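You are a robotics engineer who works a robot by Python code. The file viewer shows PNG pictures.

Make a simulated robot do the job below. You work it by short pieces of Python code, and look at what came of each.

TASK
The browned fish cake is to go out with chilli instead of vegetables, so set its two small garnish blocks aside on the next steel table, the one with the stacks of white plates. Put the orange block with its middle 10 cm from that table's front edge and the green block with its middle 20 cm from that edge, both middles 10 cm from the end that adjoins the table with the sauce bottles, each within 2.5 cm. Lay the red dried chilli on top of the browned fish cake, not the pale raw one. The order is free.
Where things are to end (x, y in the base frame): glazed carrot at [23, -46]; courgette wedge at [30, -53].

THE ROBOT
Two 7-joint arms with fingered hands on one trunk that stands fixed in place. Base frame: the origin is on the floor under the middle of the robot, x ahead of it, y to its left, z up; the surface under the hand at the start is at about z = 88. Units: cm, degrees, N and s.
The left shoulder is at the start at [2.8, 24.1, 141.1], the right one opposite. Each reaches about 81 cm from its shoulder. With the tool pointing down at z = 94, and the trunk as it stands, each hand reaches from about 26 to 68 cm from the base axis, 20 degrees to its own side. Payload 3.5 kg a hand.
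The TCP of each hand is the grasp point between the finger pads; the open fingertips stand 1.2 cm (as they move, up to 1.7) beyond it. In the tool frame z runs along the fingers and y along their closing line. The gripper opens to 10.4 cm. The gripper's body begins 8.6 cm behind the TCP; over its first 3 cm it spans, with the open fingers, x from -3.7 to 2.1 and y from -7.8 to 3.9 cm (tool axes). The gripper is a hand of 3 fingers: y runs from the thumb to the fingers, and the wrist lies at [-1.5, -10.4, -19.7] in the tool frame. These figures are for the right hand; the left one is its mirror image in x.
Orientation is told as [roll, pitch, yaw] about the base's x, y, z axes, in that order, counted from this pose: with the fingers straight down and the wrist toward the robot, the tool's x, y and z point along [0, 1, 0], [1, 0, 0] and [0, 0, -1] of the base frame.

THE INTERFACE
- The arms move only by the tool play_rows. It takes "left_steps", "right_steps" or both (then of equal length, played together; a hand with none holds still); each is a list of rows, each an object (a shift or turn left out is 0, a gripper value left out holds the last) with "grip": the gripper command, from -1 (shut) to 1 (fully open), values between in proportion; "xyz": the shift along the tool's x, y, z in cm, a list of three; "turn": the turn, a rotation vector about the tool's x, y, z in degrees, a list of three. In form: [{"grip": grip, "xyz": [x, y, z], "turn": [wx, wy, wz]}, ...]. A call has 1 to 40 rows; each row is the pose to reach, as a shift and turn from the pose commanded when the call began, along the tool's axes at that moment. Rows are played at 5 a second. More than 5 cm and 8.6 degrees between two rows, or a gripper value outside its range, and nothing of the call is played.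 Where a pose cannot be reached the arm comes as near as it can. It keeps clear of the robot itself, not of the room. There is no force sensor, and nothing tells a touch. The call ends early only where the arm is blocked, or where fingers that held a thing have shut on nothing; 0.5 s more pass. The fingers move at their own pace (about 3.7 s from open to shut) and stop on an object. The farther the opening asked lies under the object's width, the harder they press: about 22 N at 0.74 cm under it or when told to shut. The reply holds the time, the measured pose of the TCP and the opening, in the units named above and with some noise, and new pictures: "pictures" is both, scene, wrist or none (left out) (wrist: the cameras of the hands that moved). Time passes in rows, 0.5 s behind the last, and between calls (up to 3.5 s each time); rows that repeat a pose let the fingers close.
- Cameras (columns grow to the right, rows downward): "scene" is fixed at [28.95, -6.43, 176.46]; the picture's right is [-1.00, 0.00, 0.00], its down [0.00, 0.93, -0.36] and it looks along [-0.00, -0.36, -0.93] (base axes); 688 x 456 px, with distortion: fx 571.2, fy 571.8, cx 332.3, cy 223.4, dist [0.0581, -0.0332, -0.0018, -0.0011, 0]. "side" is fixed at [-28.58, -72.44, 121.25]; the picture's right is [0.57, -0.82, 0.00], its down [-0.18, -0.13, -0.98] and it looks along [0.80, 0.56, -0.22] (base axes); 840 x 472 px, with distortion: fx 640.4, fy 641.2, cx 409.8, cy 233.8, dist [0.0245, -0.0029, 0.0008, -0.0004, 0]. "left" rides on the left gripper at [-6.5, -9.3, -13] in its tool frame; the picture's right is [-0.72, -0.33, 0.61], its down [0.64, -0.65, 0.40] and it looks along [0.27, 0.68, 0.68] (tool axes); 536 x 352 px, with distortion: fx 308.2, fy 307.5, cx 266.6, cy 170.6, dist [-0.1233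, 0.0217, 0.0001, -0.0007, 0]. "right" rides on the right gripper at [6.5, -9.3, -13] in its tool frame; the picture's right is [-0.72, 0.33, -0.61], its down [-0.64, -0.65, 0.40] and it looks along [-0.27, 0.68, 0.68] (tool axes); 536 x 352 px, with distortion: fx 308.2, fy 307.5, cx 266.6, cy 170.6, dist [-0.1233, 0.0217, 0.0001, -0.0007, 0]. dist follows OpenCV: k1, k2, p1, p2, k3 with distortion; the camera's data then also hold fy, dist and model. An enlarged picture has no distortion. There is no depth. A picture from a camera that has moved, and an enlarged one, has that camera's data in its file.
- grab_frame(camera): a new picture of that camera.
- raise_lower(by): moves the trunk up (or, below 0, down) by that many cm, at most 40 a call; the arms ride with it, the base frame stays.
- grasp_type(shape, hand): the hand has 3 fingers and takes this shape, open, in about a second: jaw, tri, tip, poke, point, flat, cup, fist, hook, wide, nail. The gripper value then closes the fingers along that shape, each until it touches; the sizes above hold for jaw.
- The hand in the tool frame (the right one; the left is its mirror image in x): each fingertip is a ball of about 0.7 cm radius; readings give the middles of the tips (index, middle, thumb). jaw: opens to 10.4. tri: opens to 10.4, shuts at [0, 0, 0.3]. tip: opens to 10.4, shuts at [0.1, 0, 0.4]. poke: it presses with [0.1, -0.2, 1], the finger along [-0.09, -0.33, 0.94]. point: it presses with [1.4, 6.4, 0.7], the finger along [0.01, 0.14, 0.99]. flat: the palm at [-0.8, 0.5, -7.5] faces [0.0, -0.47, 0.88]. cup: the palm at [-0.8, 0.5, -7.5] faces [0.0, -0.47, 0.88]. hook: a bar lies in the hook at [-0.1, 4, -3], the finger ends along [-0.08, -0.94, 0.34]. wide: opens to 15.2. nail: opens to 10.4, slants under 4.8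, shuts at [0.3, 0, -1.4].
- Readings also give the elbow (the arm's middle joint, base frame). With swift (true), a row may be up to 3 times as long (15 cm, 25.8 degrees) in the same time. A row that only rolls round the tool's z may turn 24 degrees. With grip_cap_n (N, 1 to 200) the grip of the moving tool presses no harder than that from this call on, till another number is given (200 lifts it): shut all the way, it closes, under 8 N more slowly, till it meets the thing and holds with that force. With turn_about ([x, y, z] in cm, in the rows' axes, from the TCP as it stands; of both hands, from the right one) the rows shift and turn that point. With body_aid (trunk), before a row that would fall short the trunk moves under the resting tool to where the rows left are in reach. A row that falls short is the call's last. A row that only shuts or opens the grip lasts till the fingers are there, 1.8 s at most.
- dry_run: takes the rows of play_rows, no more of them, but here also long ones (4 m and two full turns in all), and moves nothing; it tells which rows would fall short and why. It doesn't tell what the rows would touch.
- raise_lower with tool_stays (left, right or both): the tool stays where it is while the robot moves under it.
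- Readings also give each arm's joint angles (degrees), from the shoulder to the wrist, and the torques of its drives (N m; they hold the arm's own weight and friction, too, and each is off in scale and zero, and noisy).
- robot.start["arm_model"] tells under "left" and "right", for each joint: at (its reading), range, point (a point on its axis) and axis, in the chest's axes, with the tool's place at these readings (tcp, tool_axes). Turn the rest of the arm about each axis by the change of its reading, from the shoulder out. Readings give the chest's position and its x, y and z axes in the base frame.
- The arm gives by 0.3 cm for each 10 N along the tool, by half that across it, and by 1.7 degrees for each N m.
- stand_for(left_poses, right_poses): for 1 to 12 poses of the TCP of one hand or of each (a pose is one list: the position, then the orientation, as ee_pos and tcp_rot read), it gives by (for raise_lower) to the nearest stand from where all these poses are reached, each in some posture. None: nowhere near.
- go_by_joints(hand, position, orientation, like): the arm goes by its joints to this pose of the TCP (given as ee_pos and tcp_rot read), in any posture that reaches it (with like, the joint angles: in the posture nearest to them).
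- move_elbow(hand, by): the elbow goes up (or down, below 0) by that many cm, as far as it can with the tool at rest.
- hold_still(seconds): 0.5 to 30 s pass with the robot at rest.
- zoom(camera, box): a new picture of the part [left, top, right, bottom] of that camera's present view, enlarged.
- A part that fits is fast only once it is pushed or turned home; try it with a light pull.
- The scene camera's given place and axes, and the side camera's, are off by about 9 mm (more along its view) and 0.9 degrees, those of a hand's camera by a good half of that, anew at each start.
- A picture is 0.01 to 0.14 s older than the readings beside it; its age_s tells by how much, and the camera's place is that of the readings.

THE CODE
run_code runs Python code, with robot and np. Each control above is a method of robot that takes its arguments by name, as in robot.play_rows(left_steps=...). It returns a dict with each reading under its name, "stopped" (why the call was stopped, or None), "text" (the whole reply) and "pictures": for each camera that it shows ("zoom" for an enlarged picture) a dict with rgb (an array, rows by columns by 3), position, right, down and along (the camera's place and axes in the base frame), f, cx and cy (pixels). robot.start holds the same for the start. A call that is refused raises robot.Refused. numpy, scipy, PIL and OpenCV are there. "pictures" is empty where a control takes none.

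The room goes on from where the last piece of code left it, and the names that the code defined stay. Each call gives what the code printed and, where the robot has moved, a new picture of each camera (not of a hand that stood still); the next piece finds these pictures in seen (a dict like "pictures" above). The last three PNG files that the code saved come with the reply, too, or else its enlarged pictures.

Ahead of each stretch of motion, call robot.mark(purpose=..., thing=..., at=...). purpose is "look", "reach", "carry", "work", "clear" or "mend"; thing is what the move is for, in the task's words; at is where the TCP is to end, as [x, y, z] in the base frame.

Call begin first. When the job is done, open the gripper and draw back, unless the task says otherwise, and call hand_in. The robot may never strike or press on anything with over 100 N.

Request:
begin()

```text
The code runs in /workdir/runs/start0.
time: 0.0
left_ee_pos: [34.09, -5.93, 110.93]
left_tcp_rot: [0.0, -0.1, -0.2]
left_width: 10.39
left_shape: jaw
left_fingertips: [[-0.61, 5.81, 0.33], [1.07, 5.89, 0.35], [-0.06, -5.89, 0.21]]
left_joint angles: [36.2, -2.9, -67.9, 113.0, -3.3, -114.9, 66.5]
left_joint torques: [8.55, -4.39, 3.39, 4.42, -0.51, 0.26, 0.06]
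left_elbow: [20.83, 19.69, 117.02]
right_ee_pos: [28.64, -43.94, 112.12]
right_tcp_rot: [-0.1, 0.0, 0.1]
right_width: 10.36
right_shape: jaw
right_fingertips: [[0.65, 5.7, 0.31], [-1.08, 5.93, 0.4], [-0.01, -5.92, 0.22]]
right_joint angles: [-47.7, 50.2, 46.1, 134.1, 57.3, -64.2, 12.9]
right_joint torques: [0.22, 5.39, 5.68, 2.02, -0.03, 0.61, 0.0]
right_elbow: [-9.0, -48.69, 127.89]
trunk travel left (down, up): [-50.5, 24.9]
chest position: [0.78, 0.06, 141.12]
chest axes: [[0.9998, 0.0004, -0.0214], [-0.0004, 1.0, 0.0], [0.0214, 0.0, 0.9998]]
at 0 s; pictures: scene, right, left, side
```

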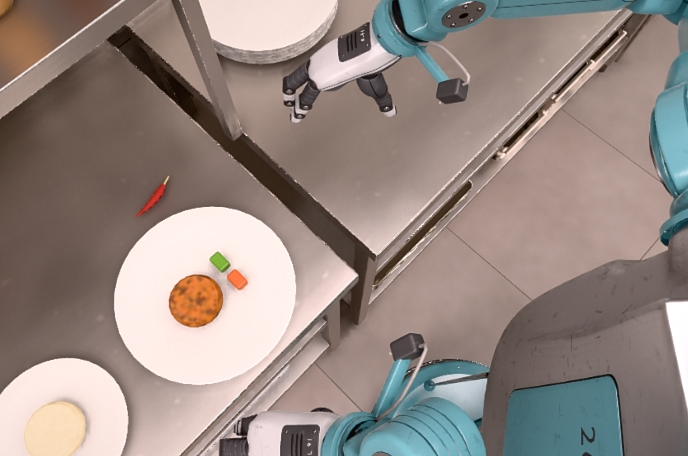

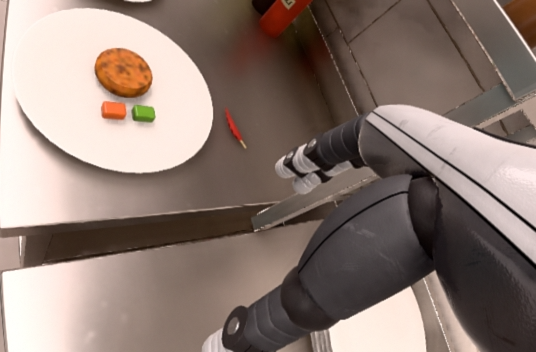

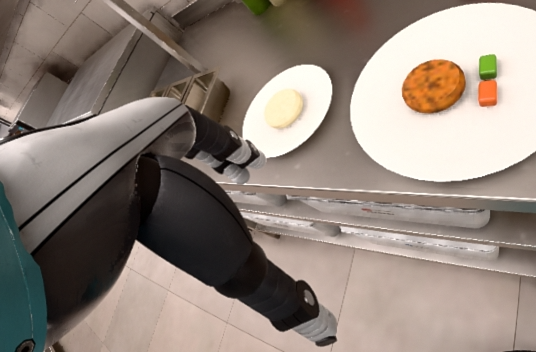

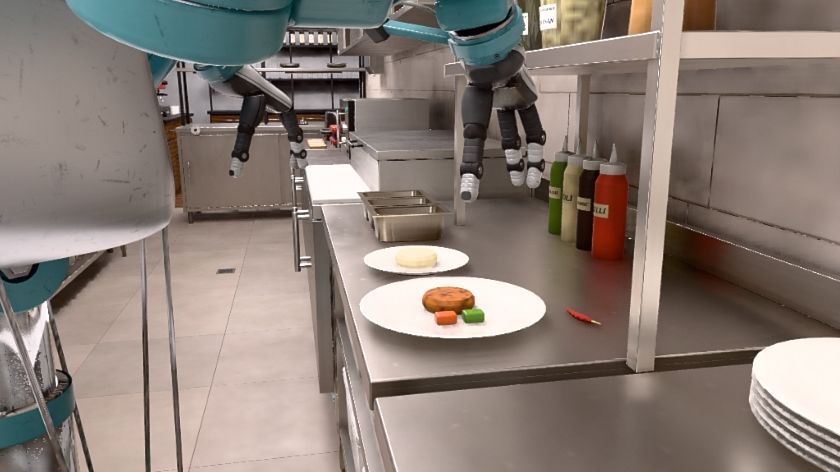

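```python
import numpy as np, cv2, json
from PIL import Image
S=robot.start
print(S.keys())
for k,p in S['pictures'].items():
    print(k,{a:(b if a!='rgb' else b.shape) for a,b in p.items()})
print(json.dumps(S['arm_model']))
z1=robot.zoom(camera='scene',box=[160,230,280,340])
z2=robot.zoom(camera='scene',box=[110,160,210,240])
z3=robot.zoom(camera='side',box=[400,260,620,350])
for z in (z1,z2,z3):
    print({a:(b if a!='rgb' else b.shape) for a,b in z['pictures']['zoom'].items()})
```

```text
dict_keys(['stopped', 'text', 'time', 'left_ee_pos', 'left_tcp_rot', 'left_width', 'left_shape', 'left_fingertips', 'left_joint angles', 'left_joint torques', 'left_elbow', 'right_ee_pos', 'right_tcp_rot', 'right_width', 'right_shape', 'right_fingertips', 'right_joint angles', 'right_joint torques', 'right_elbow', 'trunk travel left (down, up)', 'chest position', 'chest axes', 'pictures', 'arm_model'])
scene {'position': array([ 28.95,  -6.43, 176.46]), 'right': array([-1.    ,  0.0013,  0.    ]), 'down': array([ 0.0012,  0.9347, -0.3555]), 'along': array([-5.000e-04, -3.555e-01, -9.347e-01]), 'f': 571.2, 'cx': 332.3, 'cy': 223.4, 'fy': 571.8, 'dist': array([ 0.0581, -0.0332, -0.0018, -0.0011,  0.    ]), 'model': 'radial', 'age_s': 0.107, 'rgb': (456, 688, 3)}
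right {'position': array([ 19.26, -37.41, 125.09]), 'right': array([ 0.3277, -0.7176,  0.6145]), 'down': array([-0.6513, -0.6428, -0.4032]), 'along': array([ 0.6843, -0.268 , -0.678 ]), 'f': 308.2, 'cx': 266.6, 'cy': 170.6, 'fy': 307.5, 'dist': array([-1.233e-01,  2.170e-02,  1.000e-04, -7.000e-04,  0.000e+00]), 'model': 'radial', 'age_s': 0.111, 'rgb': (352, 536, 3)}
left {'position': array([ 24.79, -12.41, 123.87]), 'right': array([-0.3262, -0.7195, -0.6131]), 'down': array([-0.6537,  0.6402, -0.4034]), 'along': array([ 0.6828,  0.2692, -0.6792]), 'f': 308.2, 'cx': 266.6, 'cy': 170.6, 'fy': 307.5, 'dist': array([-1.233e-01,  2.170e-02,  1.000e-04, -7.000e-04,  0.000e+00]), 'model': 'radial', 'age_s': 0.125, 'rgb': (352, 536, 3)}
side {'position': array([-28.58, -72.44, 121.25]), 'right': array([ 0.575 , -0.8181,  0.    ]), 'down': array([-0.1813, -0.1274, -0.9751]), 'along': array([ 0.7978,  0.5607, -0.2216]), 'f': 640.4, 'cx': 409.8, 'cy': 233.8, 'fy': 641.2, 'dist': array([ 0.0245, -0.0029,  0.0008, -0.0004,  0.    ]), 'model': 'radial', 'age_s': 0.11, 'rgb': (472, 840, 3)}
{"left": {"at": [36.2, -2.9, -67.85, 112.97, -3.26, -114.88, 66.49], "range": [[-66.0, 170.0], [-23.0, 147.0], [-147.0, 147.0], [2.0, 144.0], [-164.0, 164.0], [-115.0, 115.0], [-172.0, 172.0]], "point": [[2.0, 17.35, 0.0], [2.0, 24.05, 0.0], [7.34, 23.59, -7.29], [20.58, 19.87, -23.56], [22.67, 11.29, -20.46], [23.14, -4.46, -9.97], [26.54, -4.46, -14.29]], "axis": [[0.0, -1.0, 0.0], [0.807, 0.0, 0.5906], [-0.5898, 0.0505, 0.8059], [-0.7587, -0.3765, -0.5316], [-0.0245, 0.832, -0.5543], [-0.7204, -0.3991, -0.5672], [-0.6184, -0.0004, 0.7858]], "slides": [false, false, false, false, false, false, false], "tcp": [33.99, -5.96, -29.47], "tool_axes": [[-0.0004, 1.0, 0.0002], [0.9998, 0.0004, 0.021], [0.021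, 0.0002, -0.9998]]}, "right": {"at": [-47.69, 50.24, 46.15, 134.11, 57.3, -64.17, 12.94], "range": [[-66.0, 170.0], [-23.0, 147.0], [-147.0, 147.0], [2.0, 144.0], [-164.0, 164.0], [-115.0, 115.0], [-172.0, 172.0]], "point": [[2.0, -17.35, 0.0], [2.0, -24.05, 0.0], [-2.28, -31.01, -3.9], [-9.75, -48.56, -13.39], [-0.43, -49.25, -12.77], [17.71, -45.4, -8.99], [21.11, -45.4, -13.31]], "axis": [[0.0, -1.0, 0.0], [-0.6732, 0.0, 0.7395], [-0.4729, -0.7687, -0.4306], [-0.0917, -0.4431, 0.8918], [0.9584, 0.2038, 0.1998], [0.178, -0.974, 0.1401], [0.6184, -0.0001, -0.7858]], "slides": [false, false, false, false, false, false, false], "tcp": [28.56, -43.9, -28.49], "tool_axes": [[-0.002, 1.0, -0.0016], [0.9998, 0.002, 0.021], [0.021, -0.0016, -0.9998]]}}
{'position': array([ 28.95,  -6.43, 176.46]), 'right': array([-1.    ,  0.0013,  0.    ]), 'down': array([ 0.0012,  0.9347, -0.3555]), 'along': array([-5.000e-04, -3.555e-01, -9.347e-01]), 'f': 2355.1, 'cx': 804.5, 'cy': -27.2, 'age_s': 0.107, 'rgb': (452, 688, 3)}
{'position': array([ 28.95,  -6.43, 176.46]), 'right': array([-1.    ,  0.0013,  0.    ]), 'down': array([ 0.0012,  0.9347, -0.3555]), 'along': array([-5.000e-04, -3.555e-01, -9.347e-01]), 'f': 3244.7, 'cx': 1315.5, 'cy': 357.9, 'age_s': 0.107, 'rgb': (452, 688, 3)}
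{'position': array([-28.58, -72.44, 121.25]), 'right': array([ 0.575 , -0.8181,  0.    ]), 'down': array([-0.1813, -0.1274, -0.9751]), 'along': array([ 0.7978,  0.5607, -0.2216]), 'f': 2450.0, 'cx': 37.5, 'cy': -34.3, 'age_s': 0.11, 'rgb': (475, 840, 3)}
at 0 s; pictures: 002_zoom.png, 003_zoom.png, 004_zoom.png
```

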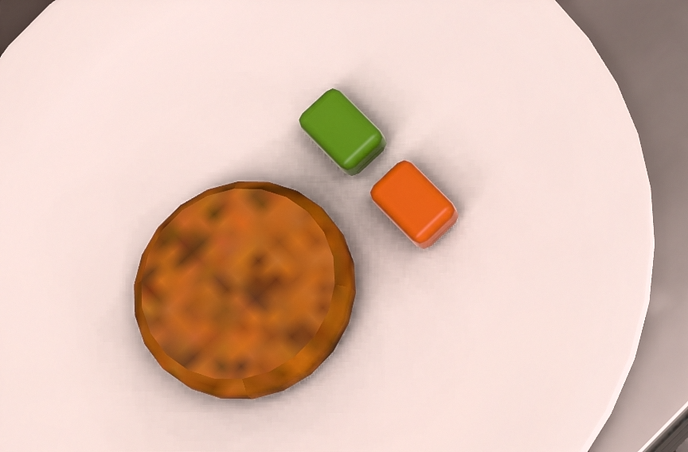

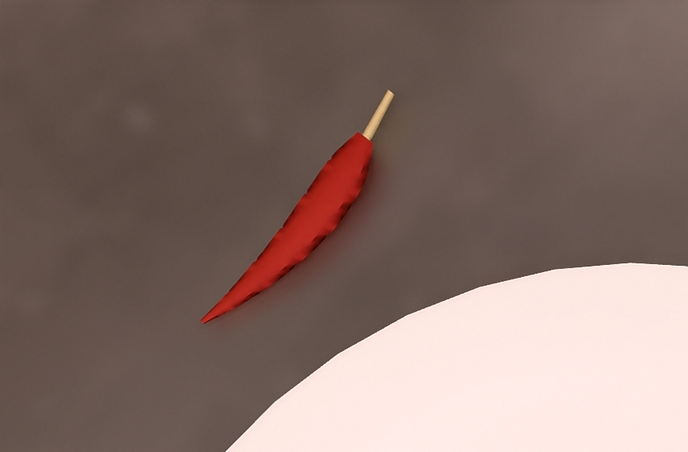

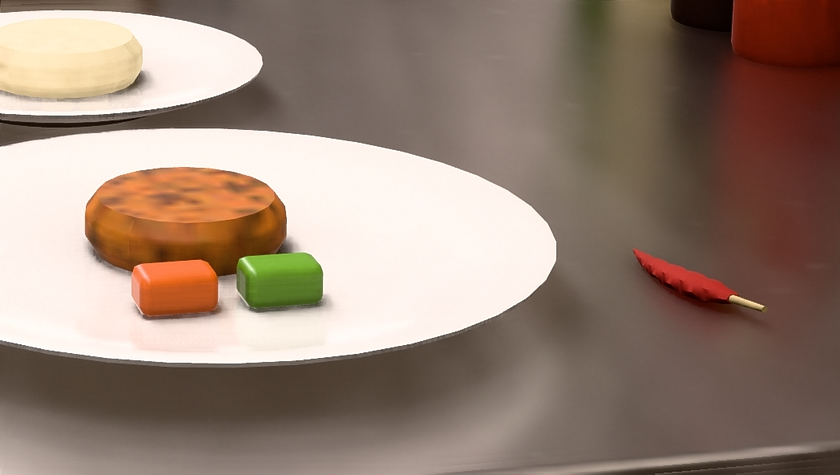

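```python
Z={'sc_blocks':z1['pictures']['zoom'],'sc_chilli':z2['pictures']['zoom'],'sd':z3['pictures']['zoom']}
Z['r']=robot.zoom(camera='right',box=[80,35,260,165])['pictures']['zoom']
Z['l']=robot.zoom(camera='left',box=[390,40,520,125])['pictures']['zoom']
def ray(p,u,v):
    if 'dist' in p and p.get('dist') is not None:
        K=np.array([[p['f'],0,p['cx']],[0,p.get('fy',p['f']),p['cy']],[0,0,1]])
        x,y=cv2.undistortPoints(np.array([[[u,v]]],float),K,np.array(p['dist']))[0,0]
    else:
        x,y=(u-p['cx'])/p['f'],(v-p['cy'])/p['f']
    d=x*np.array(p['right'])+y*np.array(p['down'])+np.array(p['along'])
    return np.array(p['position'],float),d/np.linalg.norm(d)
def onz(p,u,v,z):
    o,d=ray(p,u,v); return o+d*(z-o[2])/d[2]
def tri(*rs):
    A=np.zeros((3,3));b=np.zeros(3)
    for o,d in rs:
        M=np.eye(3)-np.outer(d,d);A+=M;b+=M@o
    x=np.linalg.solve(A,b)
    return x,[round(float(np.linalg.norm(np.cross(x-o,d))),2) for o,d in rs]
def proj(p,X):
    X=np.atleast_2d(np.array(X,float))-np.array(p['position'])
    c=np.stack([X@np.array(p['right']),X@np.array(p['down']),X@np.array(p['along'])],1)
    K=np.array([[p['f'],0,p['cx']],[0,p.get('fy',p['f']),p['cy']],[0,0,1]])
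    return cv2.projectPoints(c,np.zeros(3),np.zeros(3),K,np.array(p.get('dist',np.zeros(5)),float))[0][:,0]
np.set_printoptions(precision=2,suppress=True)
P=S['pictures']
Image.fromarray(P['scene']['rgb']).resize((1376,912),Image.LANCZOS).save('scene2.png')
Image.fromarray(Z['r']['rgb']).save('zr.png');Image.fromarray(Z['l']['rgb']).save('zl.png')
```

```text
at 0 s; pictures: scene2.png, zr.png, zl.png
```

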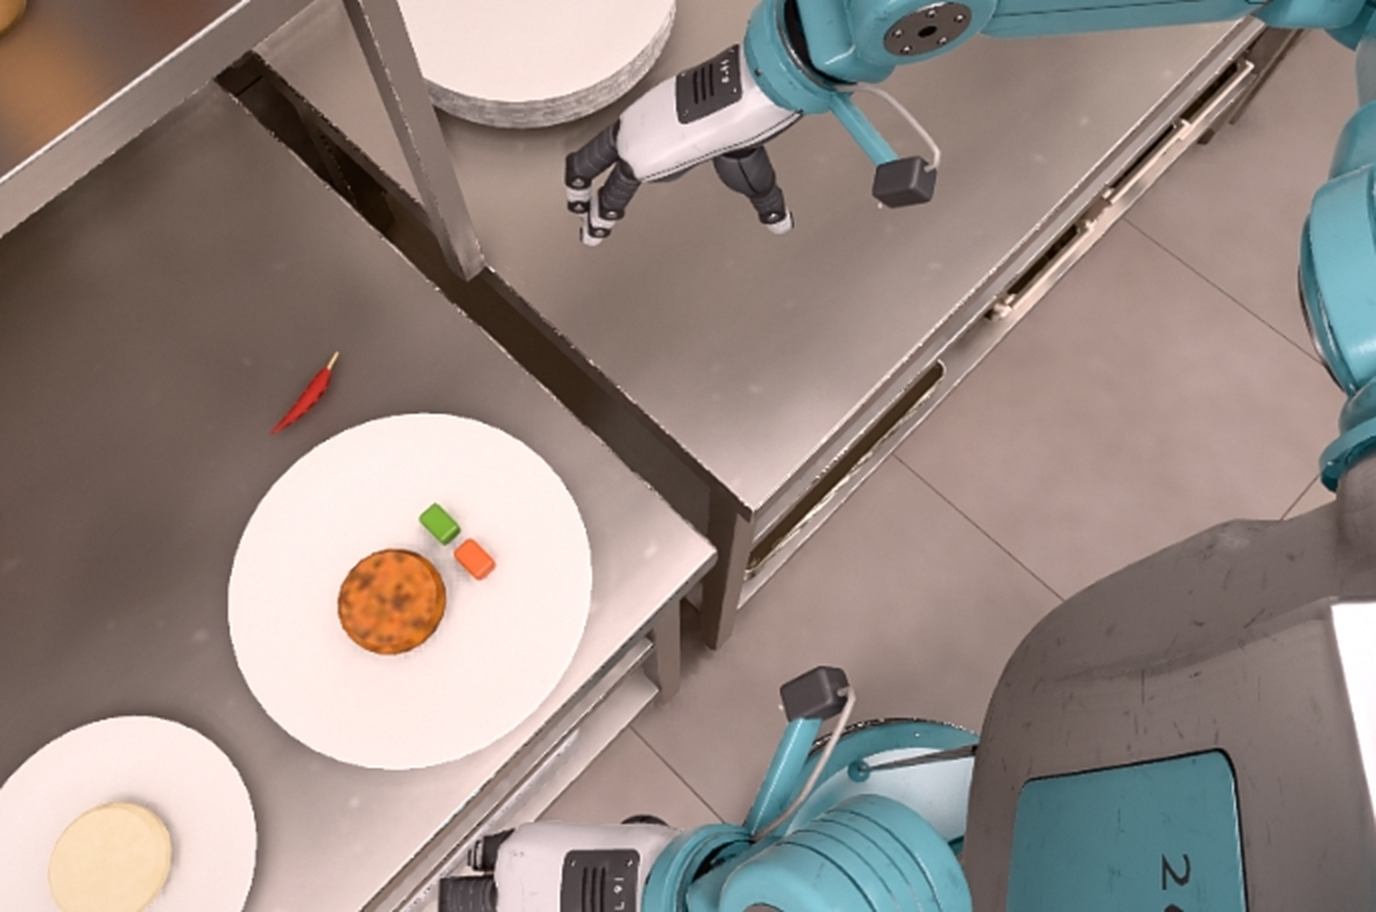

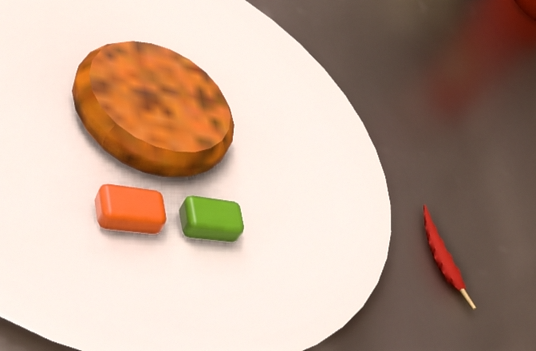

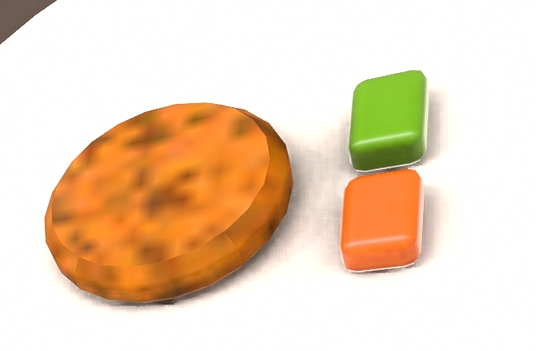

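```python
obs={
'orange':[('sc_blocks',414,204),('sd',175,288),('r',130.5,209),('l',382,220)],
'green':[('sc_blocks',342,131),('sd',280,280.5),('r',211.5,219),('l',388.5,120)],
'caketop':[('sc_blocks',237,283),('sd',185,195),('r',160.5,97),('l',160,185)],
'chtip':[('sc_chilli',202,322),('sd',633,250),('r',424.5,205)],
'chstem':[('sc_chilli',391,92),('sd',766,308),('r',474.5,308)],
'chbase':[('sc_chilli',367,137),('sd',731,298),('r',463,290)],
}
for k,o in obs.items():
    rs=[ray(Z[c],u,v) for c,u,v in o]
    print(k,*tri(*rs))
    import itertools
    for i,j in itertools.combinations(range(len(rs)),2):
        print('   ',o[i][0],o[j][0],*tri(rs[i],rs[j]))
a=robot.zoom(camera='scene',box=[320,220,410,310])['pictures']['zoom'];Z['sc_corner']=a
a=robot.zoom(camera='side',box=[340,350,440,430])['pictures']['zoom'];Z['sd_corner']=a
a=robot.zoom(camera='right',box=[0,190,140,300])['pictures']['zoom'];Z['r_corner']=a
```

```text
orange [ 43.87 -28.43  90.22] [1.45, 0.68, 0.2, 1.19]
    sc_blocks sd [ 43.06 -29.11  90.63] [0.83, 0.83]
    sc_blocks r [ 43.14 -29.2   91.87] [0.34, 0.34]
    sc_blocks l [ 44.17 -28.76  89.88] [1.3, 1.3]
    sd r [ 43.83 -28.21  90.03] [0.43, 0.43]
    sd l [ 44.5  -27.44  89.67] [0.16, 0.16]
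    r l [ 45.34 -28.11  88.4 ] [0.04, 0.04]
green [ 46.7  -31.23  90.2 ] [1.51, 0.68, 0.18, 1.2]
    sc_blocks sd [ 45.92 -31.88  90.69] [0.9, 0.9]
    sc_blocks r [ 45.97 -31.95  91.75] [0.45, 0.45]
    sc_blocks l [ 47.3  -31.86  89.2 ] [1.32, 1.32]
    sd r [ 46.5  -31.07  90.16] [0.43, 0.43]
    sd l [ 47.29 -30.23  89.67] [0.09, 0.09]
    r l [ 48.32 -31.05  88.27] [0.01, 0.01]
caketop [ 49.66 -25.25  91.57] [1.27, 0.66, 0.2, 0.95]
    sc_blocks sd [ 49.12 -25.78  91.9 ] [0.85, 0.85]
    sc_blocks r [ 49.24 -26.01  92.55] [0.4, 0.4]
    sc_blocks l [ 50.1  -25.6   91.04] [1.09, 1.09]
    sd r [ 49.5  -25.1   91.49] [0.43, 0.43]
    sd l [ 50.02 -24.37  91.17] [0.09, 0.09]
    r l [ 51.07 -24.88  90.04] [0.06, 0.06]
chtip [ 60.35 -39.64  89.39] [1.1, 0.96, 0.15]
    sc_chilli sd [ 60.35 -39.72  89.42] [1.03, 1.03]
    sc_chilli r [ 60.62 -40.01  89.55] [0.62, 0.62]
    sd r [ 60.05 -39.22  89.18] [0.41, 0.41]
chstem [ 55.51 -46.5   89.99] [1.18, 0.9, 0.32]
    sc_chilli sd [ 55.48 -46.67  90.05] [1.04, 1.04]
    sc_chilli r [ 55.71 -46.82  90.24] [0.74, 0.74]
    sd r [ 55.44 -46.01  89.63] [0.32, 0.32]
chbase [ 56.05 -45.1   89.94] [1.18, 0.99, 0.22]
    sc_chilli sd [ 56.02 -45.22  89.97] [1.08, 1.08]
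    sc_chilli r [ 56.3  -45.47  90.17] [0.69, 0.69]
    sd r [ 55.88 -44.62  89.63] [0.4, 0.4]
at 0 s; pictures: 007_zoom.png, 008_zoom.png, 009_zoom.png
```

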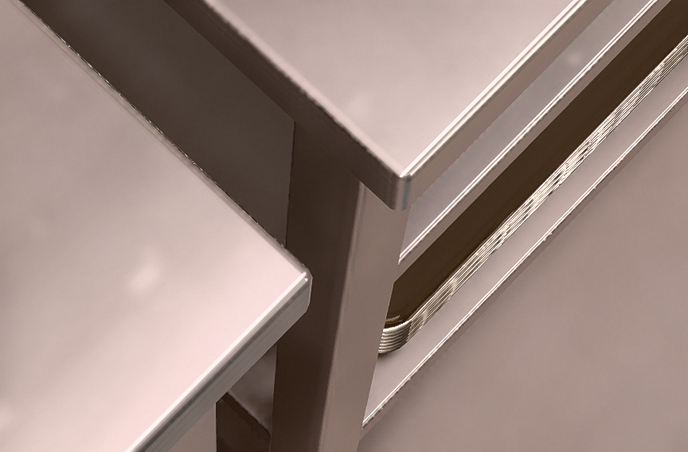

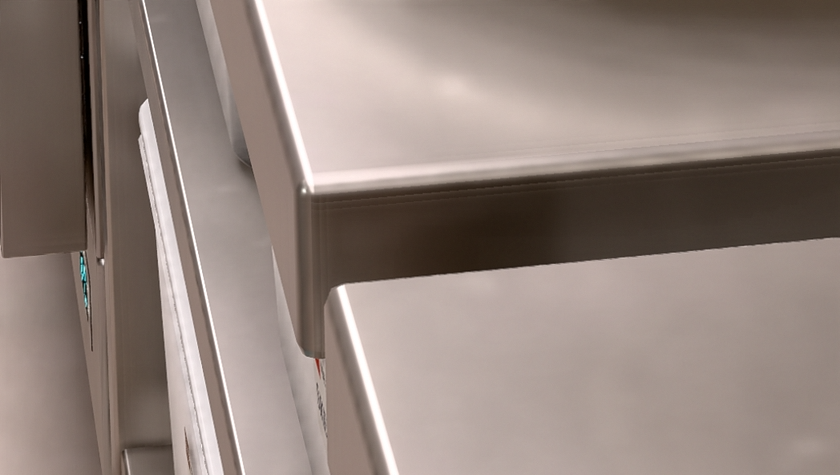

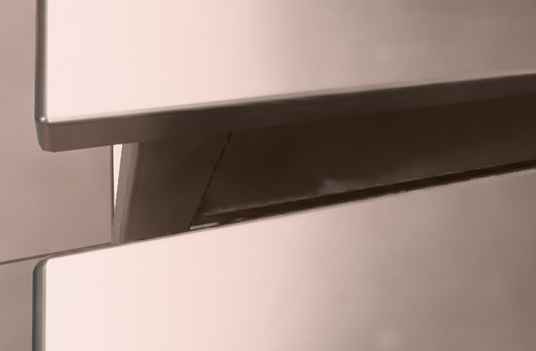

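```python
from scipy.spatial.transform import Rotation as Rot
R0=np.array([[0,1,0],[1,0,0],[0,0,-1.]]).T
def Rof(rpy): return Rot.from_euler('xyz',rpy,degrees=True).as_matrix()@R0
def rpyof(R): return Rot.from_matrix(R@R0.T).as_euler('xyz',degrees=True)
def tips(r,h):
    R=Rof(r[h+'_tcp_rot']);return np.array(r[h+'_ee_pos'])+np.array(r[h+'_fingertips'])@R.T
def draw(p,pts,name,rad=None,scale=1):
    im=np.ascontiguousarray(p['rgb'].copy())
    if scale!=1: im=cv2.resize(im,None,fx=scale,fy=scale,interpolation=cv2.INTER_CUBIC)
    for X in pts:
        u,v=(proj(p,X)[0]+.5)*scale-.5
        d=(np.array(X)-p['position'])@p['along']
        if d<=0: continue
        r=3 if rad is None else rad*p['f']/d*scale
        cv2.circle(im,(int(round(u)),int(round(v))),int(round(r)),(0,255,255),1)
        cv2.circle(im,(int(round(u)),int(round(v))),1,(255,0,255),-1)
    Image.fromarray(im).save(name)
Z['sc_rh']=robot.zoom(camera='scene',box=[270,60,410,135])['pictures']['zoom']
Z['sd_rh']=robot.zoom(camera='side',box=[440,135,560,210])['pictures']['zoom']
Z['sd_lh']=robot.zoom(camera='side',box=[215,125,325,190])['pictures']['zoom']
draw(Z['sc_rh'],tips(S,'right'),'a.png',.7)
draw(Z['sd_rh'],tips(S,'right'),'b.png',.7)
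draw(Z['sd_lh'],tips(S,'left'),'c.png',.7)
for k,h in (('sc_rh','right'),('sd_rh','right'),('sd_lh','left')): print(k,proj(Z[k],tips(S,h)))
```

```text
sc_rh [[ 97.96 404.29]
 [ 90.99 348.26]
 [542.22 379.2 ]]
sd_rh [[577.25 275.28]
 [678.01 287.05]
 [275.48 362.66]]
sd_lh [[715.82 273.56]
 [658.27 268.76]
 [241.61 325.71]]
at 0 s; pictures: a.png, b.png, c.png
```

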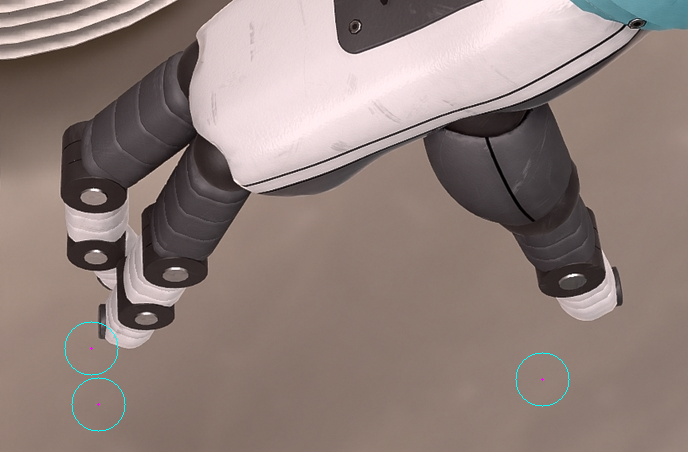

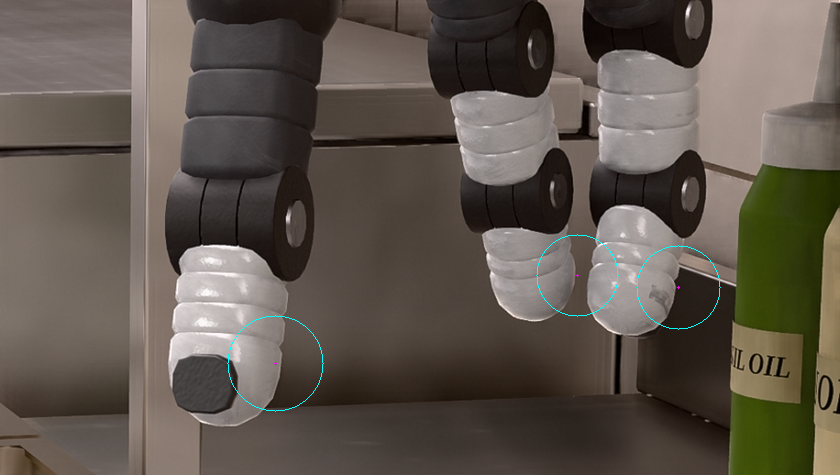

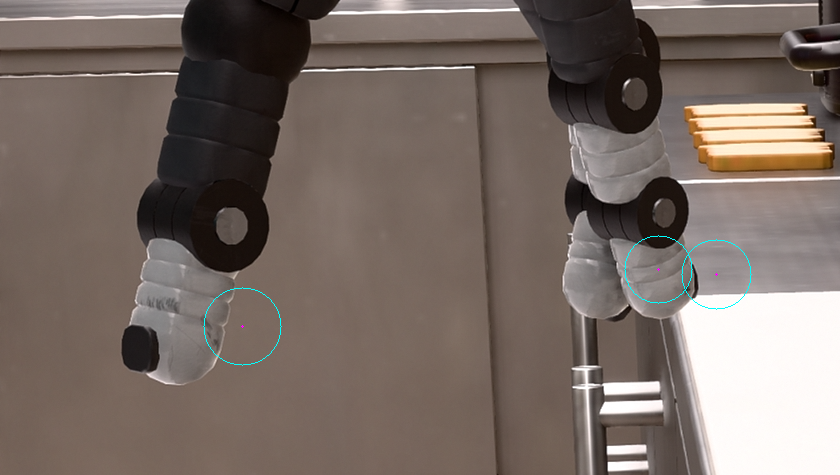

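```python
Z['r_f']=robot.zoom(camera='right',box=[255,125,375,205])['pictures']['zoom']
Z['l_f']=robot.zoom(camera='left',box=[180,115,300,195])['pictures']['zoom']
Z['l_t']=robot.zoom(camera='left',box=[250,272,370,352])['pictures']['zoom']
draw(Z['r_f'],tips(S,'right'),'a.png',.7)
draw(Z['l_f'],tips(S,'left'),'b.png',.7)
draw(Z['l_t'],tips(S,'left'),'c.png',.7)
for k,h in (('r_f','right'),('l_f','left'),('l_t','left')): print(k,proj(Z[k],tips(S,h)))
```

```text
r_f [[ 118.24  156.41]
 [ 193.87  218.9 ]
 [-174.92  937.98]]
l_f [[320.74 194.21]
 [246.14 259.33]
 [623.05 982.46]]
l_t [[  29.38 -446.87]
 [ -37.86 -388.17]
 [ 301.86  263.61]]
at 0 s; pictures: a.png, b.png, c.png
```

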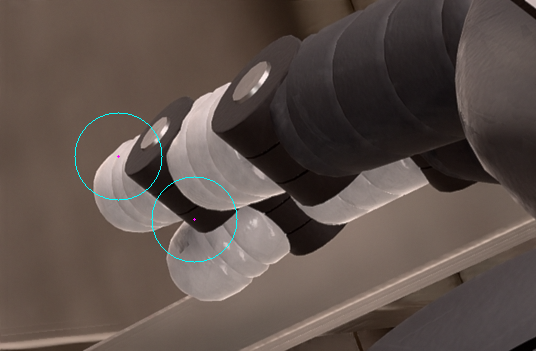

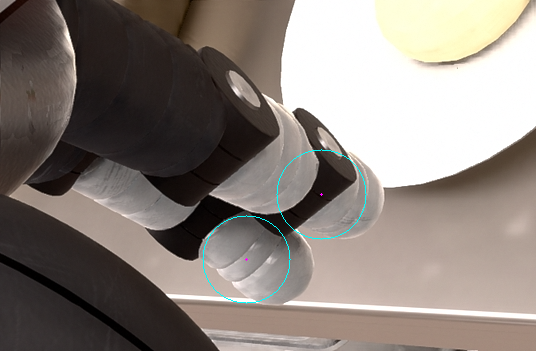

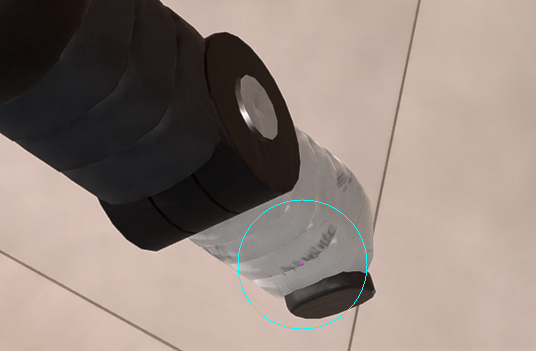

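```python
from scipy.optimize import least_squares
camof=lambda k:{'sc':'scene','sd':'side','r':'right','l':'left'}[k.split('_')[0]]
CAMS=['scene','side','right','left']
def corr(p,c):
    # c: 6-vector in the camera's own axes (cm, deg)
    A=np.stack([p['right'],p['down'],p['along']],1)
    U,_,Vt=np.linalg.svd(A);A=U@Vt
    q=dict(p);B=A@Rot.from_rotvec(np.radians(c[3:])).as_matrix()
    q['position']=np.array(p['position'])+A@c[:3];q['right'],q['down'],q['along']=B.T
    return q
tr,tl=tips(S,'right'),tips(S,'left')
known=[('sc_rh',tr[0],129,322,.15),('sc_rh',tr[2],586,293,.15),
('sd_rh',tr[0],533,280,.12),('sd_rh',tr[1],629,294,.12),('sd_rh',tr[2],224,374,.15),
('sd_lh',tl[0],658,285,.12),('sd_lh',tl[1],596,285,.12),('sd_lh',tl[2],180,343,.15),
('r_f',tr[0],137,188,.1),('r_f',tr[1],210,258,.1),
('l_f',tl[0],340,195,.1),('l_f',tl[1],271,261,.1),('l_t',tl[2],308,235,.2)]
obs['c1']=[('sc_corner',308,274),('sd_corner',306,188),('r_corner',40,120)]
obs['c2']=[('sc_corner',405,177),('sd_corner',338,287),('r_corner',40,260)]
def BA(verbose=True):
    names=list(obs)
    x0=np.concatenate([np.zeros(24)]+[tri(*[ray(Z[o[0]],o[1],o[2]) for o in obs[n]])[0] for n in names])
    def res(x):
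        C={c:x[6*i:6*i+6] for i,c in enumerate(CAMS)}
        ZZ={}
        def g(k):
            if k not in ZZ: ZZ[k]=corr(Z[k],C[camof(k)])
            return ZZ[k]
        r=[]
        for c in CAMS:
            s=1 if c in('scene','side') else .6
            r+=list(C[c]/(s*np.array([.6,.6,1.0,.7,.7,.7])))
        def e(k,X,u,v,s):
            p=g(k);d=(X-p['position'])@p['along']
            return list((proj(p,X)[0]-[u,v])*d/p['f']/s)
        for k,X,u,v,s in known: r+=e(k,X,u,v,s)
        for i,n in enumerate(names):
            for o in obs[n]: r+=e(o[0],x[24+3*i:27+3*i],o[1],o[2],o[3] if len(o)>3 else .1)
        return np.array(r)
    s=least_squares(res,x0)
    cov=np.linalg.inv(s.jac.T@s.jac);sd=np.sqrt(np.diag(cov))
    C={c:s.x[6*i:6*i+6] for i,c in enumerate(CAMS)}
    X={n:s.x[24+3*i:27+3*i] for i,n in enumerate(names)}
    if verbose:
        print('cost',s.cost,len(s.fun),'max',np.abs(s.fun).max())
        for c in C: print(c,C[c])
        for i,n in enumerate(names): print(n,X[n],sd[24+3*i:27+3*i])
    return C,X
C,X=BA()
cz=lambda k:corr(Z[k],C[camof(k)])
sc=corr(P['scene'],C['scene']);sdc=corr(P['side'],C['side'])
```

```text
cost 11.624594738089035 104 max 1.4775157819153728
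scene [-0.21  0.6   1.29 -1.03 -0.68  0.45]
side [ 0.18 -0.46  0.26 -0.2   0.49  0.64]
right [-0.2  -0.42  0.44  0.3  -0.06 -0.09]
left [-0.26  0.03 -0.73  0.19 -0.09 -0.33]
orange [ 44.85 -28.01  89.68] [0.18 0.12 0.19]
green [ 47.7  -30.84  89.67] [0.2  0.12 0.2 ]
caketop [ 50.76 -24.83  91.01] [0.21 0.12 0.19]
chtip [ 62.2  -39.01  88.12] [0.29 0.14 0.26]
chstem [ 57.26 -45.97  88.67] [0.25 0.14 0.24]
chbase [ 57.81 -44.54  88.63] [0.26 0.14 0.24]
c1 [ 26.25 -29.1   87.91] [0.14 0.13 0.19]
c2 [ 23.17 -32.23  88.  ] [0.14 0.13 0.19]
at 0 s; pictures: none, as the robot has not moved
```

```python
def s2(u,v,z): return onz(sc,(u+.5)/2-.5,(v+.5)/2-.5,z)
print('t2 corner',s2(750,510,88),'front',s2(1200,60,88),s2(1000,265,88),'end',s2(486,264,88),s2(260,55,88))
print('t1 corner',s2(716,550,88),'front',s2(362,908,88),'end',s2(460,308,88),s2(217,82,88))
print('post foot',s2(468,280,88),s2(486,264,88))
print('post foot side',onz(sdc,637,372,88),onz(sdc,654,370,88),onz(sdc,627,366,88))
print('far post',onz(sdc,460,224,88))
print('bottle',onz(sdc,607,260,88),onz(sdc,556,235,88))
print('stack',[s2(u,v,95) for u,v in ((424,78),(520,101),(600,82),(668,10))])
print('stack side',onz(sdc,752,365,94))
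# plate rim
for z in (89.5,90,90.5,91):
    pts=np.array([s2(u,v,z) for u,v in((228,600),(420,413),(592,570),(400,769),(285,470),(540,712))])
    A=np.c_[2*pts[:,:2],np.ones(len(pts))];s=np.linalg.lstsq(A,(pts[:,:2]**2).sum(1),rcond=None)[0]
    pts=np.array([onz(sdc,u,v,z) for u,v in((359.5,305),(450,277),(546,307),(450,338))])
    A=np.c_[2*pts[:,:2],np.ones(len(pts))];t=np.linalg.lstsq(A,(pts[:,:2]**2).sum(1),rcond=None)[0]
    print(z,s[:2],np.sqrt(s[2]+s[0]**2+s[1]**2),t[:2],np.sqrt(t[2]+t[0]**2+t[1]**2))
Z['sc_b2']=robot.zoom(camera='scene',box=[195,240,260,300])['pictures']['zoom']
Z['sd_b2']=robot.zoom(camera='side',box=[415,280,500,332])['pictures']['zoom']
Z['sd_ch']=robot.zoom(camera='side',box=[555,298,612,334])['pictures']['zoom']
```

```text
t2 corner [ 23.51 -32.31  88.  ] front [-18.08 -74.1   88.  ] [  1.67 -53.81  88.  ] end [ 45.5  -54.49  88.  ] [ 67.07 -76.05  88.  ]
t1 corner [ 26.27 -29.07  88.  ] front [51.67 -3.44 88.  ] end [ 47.51 -50.33  88.  ] [ 70.63 -73.13  88.  ]
post foot [ 46.97 -52.97  88.  ] [ 45.5  -54.49  88.  ]
post foot side [ 45.77 -54.21  88.  ] [ 47.46 -55.74  88.  ] [ 46.8  -52.74  88.  ]
far post [107.32   5.86  88.  ]
bottle [ 93.59 -35.28  88.  ] [108.62 -18.73  88.  ]
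stack [array([ 50.14, -68.1 ,  95.  ]), array([ 42.03, -65.77,  95.  ]), array([ 35.41, -67.57,  95.  ]), array([ 29.69, -74.77,  95.  ])]
stack side [ 40.59 -66.46  94.  ]
89.5 [ 49.56 -26.4 ] 13.864968870305495 [ 51.23 -25.22] 13.82624332985583
90 [ 49.44 -26.28] 13.783928057315553 [ 50.   -25.96] 13.611143985876303
90.5 [ 49.33 -26.16] 13.702887244325426 [ 48.76 -26.69] 13.39604464189684
91 [ 49.21 -26.05] 13.621846431335332 [ 47.53 -27.42] 13.18094529791753
at 0 s; pictures: 016_zoom.png, 017_zoom.png, 018_zoom.png
```

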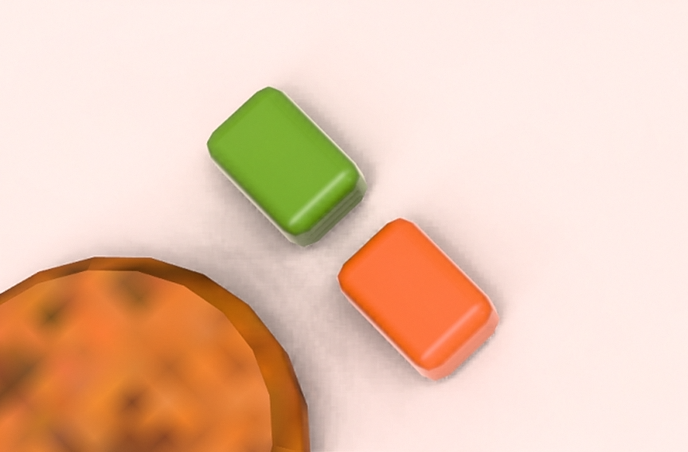

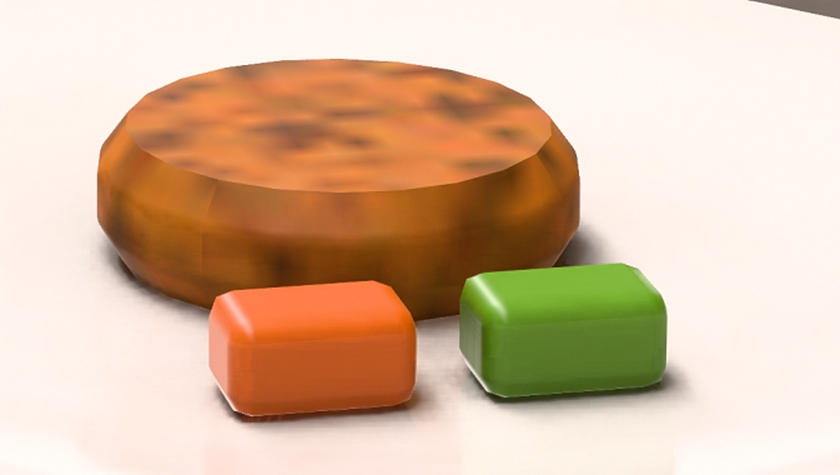

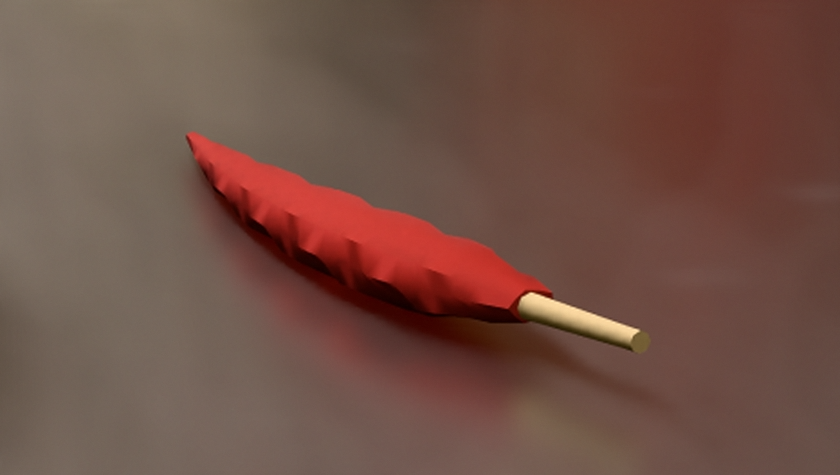

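```python
p=cz('sc_b2')
for n,cs in (('green',[(203,146),(271,82),(364,177),(296,241)]),('orange',[(334,276),(401,214),(497,312),(430,375)])):
    q=np.array([onz(p,u,v,90.2) for u,v in cs]);print(n,q.mean(0),[np.linalg.norm(q[i]-q[i-1]).round(2) for i in range(4)], [np.degrees(np.arctan2(*(q[i]-q[i-1])[[1,0]])).round(1) for i in range(4)])
p=cz('sc_blocks')
def circ(pts):
    A=np.c_[2*pts[:,:2],np.ones(len(pts))];s=np.linalg.lstsq(A,(pts[:,:2]**2).sum(1),rcond=None)[0]
    return s[:2],np.sqrt(s[2]+s[0]**2+s[1]**2)
print('cake outer',circ(np.array([onz(p,u,v,90.1) for u,v in((134,290),(245,181),(355,287),(243,399))])))
print('cake top',circ(np.array([onz(p,u,v,91.1) for u,v in((141,285),(240,188),(334,280),(238,379))])))
p=cz('sd_b2');d=(X['orange']-p['position'])@p['along'];print('cm/px',d/p['f'], 'height',(412-322)*d/p['f']/np.cos(np.radians(20)))
print('cake dia',(580-97)*((X['caketop']-p['position'])@p['along'])/p['f'])
p=cz('sc_chilli')
for a,b in (((356,132),(373,141)),((332,157),(367,178)),((310,187),(350,208)),((292,212),(326,237)),((272,240),(298,264)),((245,272),(262,290))):
    A,B=onz(p,*a,88.5),onz(p,*b,88.5);print((A+B)/2,np.linalg.norm(A-B))
# shelf: front edge lies in the vertical plane through the post's front face
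u=np.array([1,1,0])/2**.5;w=np.array([1,-1,0])/2**.5
print('w: post',np.array([45.6,-54.4,88])@w,'front',X['c1']@w,'chilli',X['chbase']@w,X['chtip']@w)
def onw(p,a,b,W):
    o,d=ray(p,a,b);return o+d*(W-o@w)/(d@w)
for a,b in((658,32),(658,58),(447,65),(447,76)): print(onw(sdc,a,b,70.7))
for a,b in((0,118),(108,37),(0,92),(120,0)): print(onw(sc,a,b,70.7))
```

```text
green [ 47.61 -30.79  90.2 ] [np.float64(2.87), np.float64(1.89), np.float64(2.88), np.float64(1.87)] [np.float64(-44.9), np.float64(-134.0), np.float64(134.8), np.float64(45.6)]
orange [ 44.76 -27.98  90.2 ] [np.float64(2.91), np.float64(1.82), np.float64(2.91), np.float64(1.82)] [np.float64(-45.1), np.float64(-135.1), np.float64(134.8), np.float64(44.9)]
cake outer (array([ 50.8 , -24.79]), np.float64(4.064925823769487))
cake top (array([ 50.82, -24.8 ]), np.float64(3.5175174457963965))
cm/px 0.015432727379448759 height 1.478084890130082
cake dia 7.96556686691111
[ 57.94 -44.61  88.5 ] 0.6012654411321645
[ 58.29 -43.63  88.5 ] 1.2792513939176307
[ 58.76 -42.69  88.5 ] 1.4015002750733339
[ 59.29 -41.85  88.5 ] 1.3272560779236278
[ 59.9 -41.   88.5] 1.1201004152289837
[ 60.72 -40.11  88.5 ] 0.7848268475550542
w: post 70.71067811865476 front 39.13878858319548 chilli 72.37876343616472 71.56484566501246
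[ 46.47 -53.52 126.95]
[ 46.18 -53.8  124.24]
[113.68  13.7  126.55]
[113.65  13.66 123.89]
[ 63.47 -36.52 123.52]
[ 53.73 -46.25 123.64]
[ 62.18 -37.81 126.24]
[ 51.56 -48.42 126.7 ]
at 0 s; pictures: none, as the robot has not moved
```

```python
U=np.array([1,1,0])/2**.5;W=np.array([1,-1,0])/2**.5
poses={'o_pick':[44.8,-28,90.2,0,0,45],'o_put':[23.3,-46.3,89.3,0,0,45],'o_put20':[23.3,-46.3,89.3,0,0,20],'o_put0':[23.3,-46.3,89.3,0,0,0],'g_pick':[47.65,-30.8,90.2,0,0,-45],'g_pick45':[47.65,-30.8,90.2,0,0,45],'g_put':[30.3,-53.3,89.3,0,0,-45],'g_put45':[30.3,-53.3,89.3,0,0,45],'ch':[59,-42.3,89.1,0,0,-32],'ch_up':[59,-42.3,96,0,0,-32],'cake':[50.8,-24.8,92.5,0,0,-32]}
for k,v in poses.items():
    print(k,robot.stand_for(right_poses=[v])['text'])
print(robot.stand_for(right_poses=list(poses.values())))
def rel(cur,tgt):
    p0,Ra=cur;p1,Rb=tgt
    return {'xyz':[float(a) for a in Ra.T@(np.array(p1)-p0)],'turn':[float(a) for a in np.degrees(Rot.from_matrix(Ra.T@Rb).as_rotvec())]}
cur=(np.array(S['right_ee_pos']),Rof(S['right_tcp_rot']))
print(robot.dry_run(right_steps=[rel(cur,(poses[k][:3],Rof(poses[k][3:]))) for k in ('o_pick','o_put','g_pick','g_put','ch','cake')])['text'])
```

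```text
o_pick by: -10.0
o_put by: 0.0
o_put20 by: 0.0
o_put0 by: 0.0
g_pick by: -10.0
g_pick45 by: -10.0
g_put by: 0.0
g_put45 by: -20.0
ch by: -20.0
ch_up by: -20.0
cake by: -10.0
{'stopped': None, 'text': 'by: -20.0', 'by': -20.0, 'pictures': {}}
every row is in reach
right fingertips at the last pose, as now bent (base frame): [[56.1, -27.3, 92.1], [55.3, -28.8, 92.0], [45.9, -21.6, 92.2]]
at 0 s; pictures: scene, side
```

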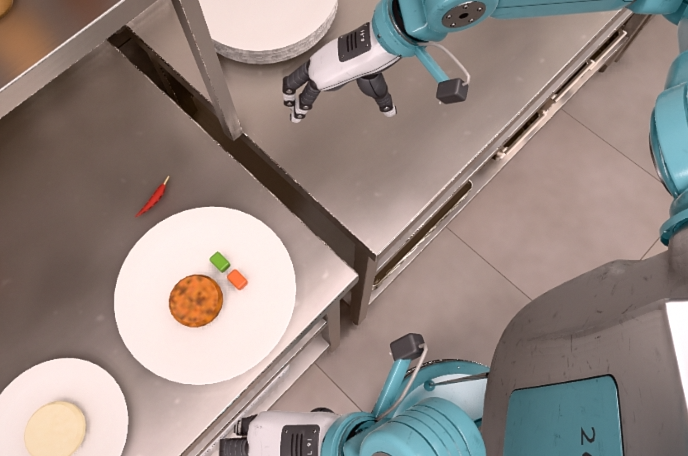

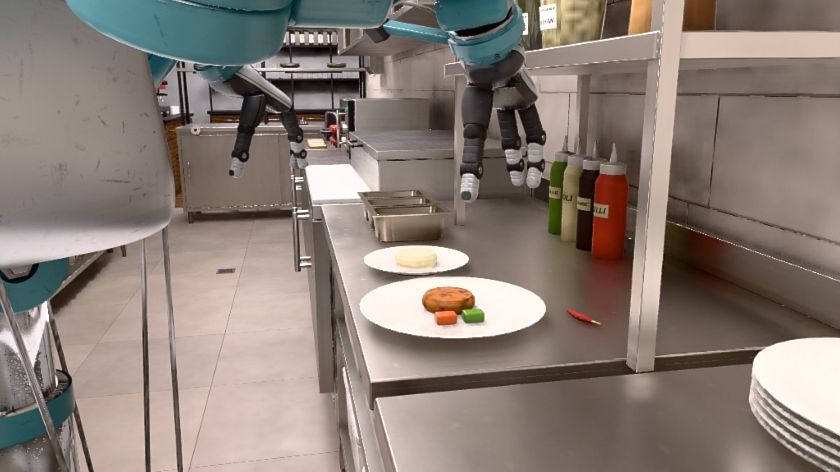

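```python
AM=S['arm_model']['right']
def fk(q,AM=AM):
    T=np.eye(4);pts=[]
    for i in range(7):
        a=np.array(AM['axis'][i]);a=a/np.linalg.norm(a);p=np.array(AM['point'][i])
        pts.append(T[:3,:3]@p+T[:3,3])
        Rj=Rot.from_rotvec(a*np.radians(q[i]-AM['at'][i])).as_matrix()
        M=np.eye(4);M[:3,:3]=Rj;M[:3,3]=p-Rj@p;T=T@M
    return T[:3,:3]@AM['tcp']+T[:3,3],T[:3,:3]@np.array(AM['tool_axes']).T,np.array(pts)
lo,hi=np.array(AM['range']).T
def ik(pose,dz,q0):
    cp=np.array(S['chest position'])+[0,0,dz];CA=np.array(S['chest axes']).T
    p=CA.T@(np.array(pose[:3])-cp);R=CA.T@Rof(pose[3:])
    def f(q):
        a,b,_=fk(q);return np.r_[a-p,np.degrees(Rot.from_matrix(b.T@R).as_rotvec())*.5,0.02*((q-(lo+hi)/2)/((hi-lo)/2))**3]
    s=least_squares(f,np.clip(q0,lo+1,hi-1),bounds=(lo,hi))
    return s.x,np.linalg.norm(s.fun[:6]),cp+CA@fk(s.x)[2][3]
for dz in (0,-14,-20):
    print(dz)
    for k,v in poses.items():
        q,e,el=ik(v,dz,np.array(AM['at']));print('  ',k,q.round(0),round(e,2),el.round(0))
```

```text
0
   o_pick [ 20.  41. -37.  77.  70. -43. -40.] 0.0 [ 13. -42. 119.]
   o_put [-25.  33.  27.  85.  79. -67. -83.] 0.0 [ -6. -41. 118.]
   o_put20 [-26.  19.  36.  95.  64. -62. -63.] 0.0 [ -8. -35. 115.]
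   o_put0 [-29.  13.  36. 102.  50. -53. -41.] 0.0 [-10. -32. 115.]
   g_pick [ 18.  22. -29.  81.  -9. -73.  74.] 0.0 [ 13. -34. 114.]
   g_pick45 [ 24.  37. -31.  66.  73. -48. -52.] 0.0 [ 15. -41. 119.]
   g_put [-18.  23.  23.  94.   8. -52.  33.] 0.0 [ -4. -37. 114.]
   g_put45 [ -4.  46.  11.  56.  90. -67. -93.] 0.0 [  4. -46. 120.]
   ch [ 53.  18. -56.  11.  34. -27.  44.] 0.07 [ 27. -31. 124.]
   ch_up [ 46.  34. -48.  51.  25. -50.  53.] 0.0 [ 23. -39. 124.]
   cake [ 29.  26. -47.  80.   2. -72.  75.] 0.0 [ 18. -35. 117.]
-14
   o_pick [ 35.  60. -49. 101.  74. -49. -17.] 0.0 [ 14. -49. 114.]
   o_put [-34.  37.  43. 109.  83. -81. -64.] 0.0 [ -9. -44. 107.]
   o_put20 [-33.  25.  48. 119.  67. -78. -43.] 0.0 [-10. -38. 104.]
   o_put0 [-32.  17.  48. 126.  52. -75. -25.] 0.0 [-11. -35. 102.]
   g_pick [ 60.  50. -82. 104.  30. -87. 104.] 0.0 [ 21. -45. 116.]
   g_pick45 [ 36.  57. -45.  91.  79. -52. -27.] 0.0 [ 15. -48. 113.]
   g_put [-21.  30.  32. 118.  18. -77.  33.] 0.0 [ -5. -40. 103.]
   g_put45 [-21.  55.  29.  84.  93. -75. -71.] 0.0 [ -1. -50. 111.]
   ch [ 53.  44. -58.  65.  33. -59.  59.] 0.0 [ 22. -43. 114.]
   ch_up [-66. 147.  18.  76.  77. -27.  92.] 0.75 [ 28. -40. 135.]
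   cake [ 66.  43. -84. 101.  32. -84.  95.] 0.0 [ 25. -43. 117.]
-20
   o_pick [ 44.  65. -52. 106.  78. -53. -12.] 0.0 [ 14. -50. 111.]
   o_put [-36.  41.  51. 115.  88. -86. -57.] 0.0 [ -9. -45. 103.]
   o_put20 [-35.  30.  54. 125.  73. -82. -35.] 0.0 [-10. -41. 100.]
   o_put0 [-34.  24.  53. 133.  58. -81. -15.] 0.0 [-11. -38.  98.]
   g_pick [ 75.  53. -91. 110.  40. -90. 107.] 0.0 [ 23. -46. 115.]
   g_pick45 [ 45.  62. -50.  97.  83. -55. -22.] 0.0 [ 15. -50. 111.]
   g_put [-26.  42.  35. 124.  27. -83.  43.] 0.0 [ -5. -45. 101.]
   g_put45 [-25.  58.  38.  90.  95. -80. -64.] 0.0 [ -2. -50. 107.]
   ch [-66. 147.  17.  77.  74. -26.  95.] 1.32 [ 28. -40. 129.]
   ch_up [-64. 138.  34.  77.  77. -42.  78.] 0.0 [ 25. -43. 129.]
   cake [ 80.  45. -92. 106.  42. -86.  97.] 0.0 [ 26. -43. 116.]
at 0 s; pictures: none, as the robot has not moved
```

```python
robot.mark(purpose='reach',thing='orange block (glazed carrot)',at=[44.8,-28.0,90.2])
r=robot.grasp_type(shape='tip',hand='right');print(r['text'])
r=robot.raise_lower(by=-14);print(r['text'])
```

```text
time: 0.9
left_ee_pos: [34.08, -5.94, 110.94]
left_tcp_rot: [0.0, -0.1, -0.2]
left_width: 10.39
left_shape: jaw
left_fingertips: [[-0.61, 5.81, 0.33], [1.07, 5.89, 0.35], [-0.06, -5.89, 0.21]]
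left_joint angles: [36.2, -2.9, -67.8, 113.0, -3.3, -114.9, 66.5]
left_joint torques: [8.58, -4.55, 3.32, 4.15, -0.51, 0.27, 0.11]
left_elbow: [20.83, 19.69, 117.02]
right_ee_pos: [28.62, -43.95, 112.12]
right_tcp_rot: [-0.1, 0.0, 0.1]
right_width: 9.85
right_shape: tip
right_fingertips: [[0.09, 5.76, 0.32], [-0.84, -0.34, -4.26], [-0.01, -5.92, 0.22]]
right_joint angles: [-47.7, 50.2, 46.2, 134.1, 57.3, -64.2, 12.9]
right_joint torques: [0.27, 5.41, 5.64, 1.99, -0.03, 0.59, -0.01]
right_elbow: [-9.29, -48.49, 127.81]
trunk travel left (down, up): [-50.5, 24.9]
chest position: [0.78, 0.06, 141.12]
chest axes: [[0.9998, 0.0, -0.0214], [0.0, 1.0, 0.0], [0.0214, 0.0, 0.9998]]
time: 3.1
left_ee_pos: [34.04, -5.95, 96.94]
left_tcp_rot: [0.0, -0.1, -0.2]
left_width: 10.39
left_shape: jaw
left_fingertips: [[-0.61, 5.81, 0.33], [1.07, 5.89, 0.35], [-0.06, -5.89, 0.21]]
left_joint angles: [59.2, 1.5, -85.2, 116.0, 19.4, -114.8, 93.4]
left_joint torques: [9.64, -2.68, 5.09, 2.92, -0.71, 0.11, 0.04]
left_elbow: [29.92, 21.75, 109.69]
right_ee_pos: [28.62, -43.89, 98.1]
right_tcp_rot: [-0.1, -0.1, 0.1]
right_width: 9.84
right_shape: tip
right_fingertips: [[0.11, 5.78, 0.16], [-0.8, -0.42, -4.7], [0.07, -5.92, 0.26]]
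right_joint angles: [-39.4, 40.7, 48.3, 136.7, 57.9, -71.7, 5.1]
right_joint torques: [-0.76, 5.15, 4.86, 2.06, -0.05, 0.69, -0.03]
right_elbow: [-8.59, -45.41, 110.5]
trunk travel left (down, up): [-36.5, 38.9]
chest position: [2.87, 0.05, 127.15]
chest axes: [[0.9968, 0.0, -0.0804], [0.0, 1.0, -0.0001], [0.0804, 0.0001, 0.9968]]
at 3 s; pictures: scene, right, left, side
```

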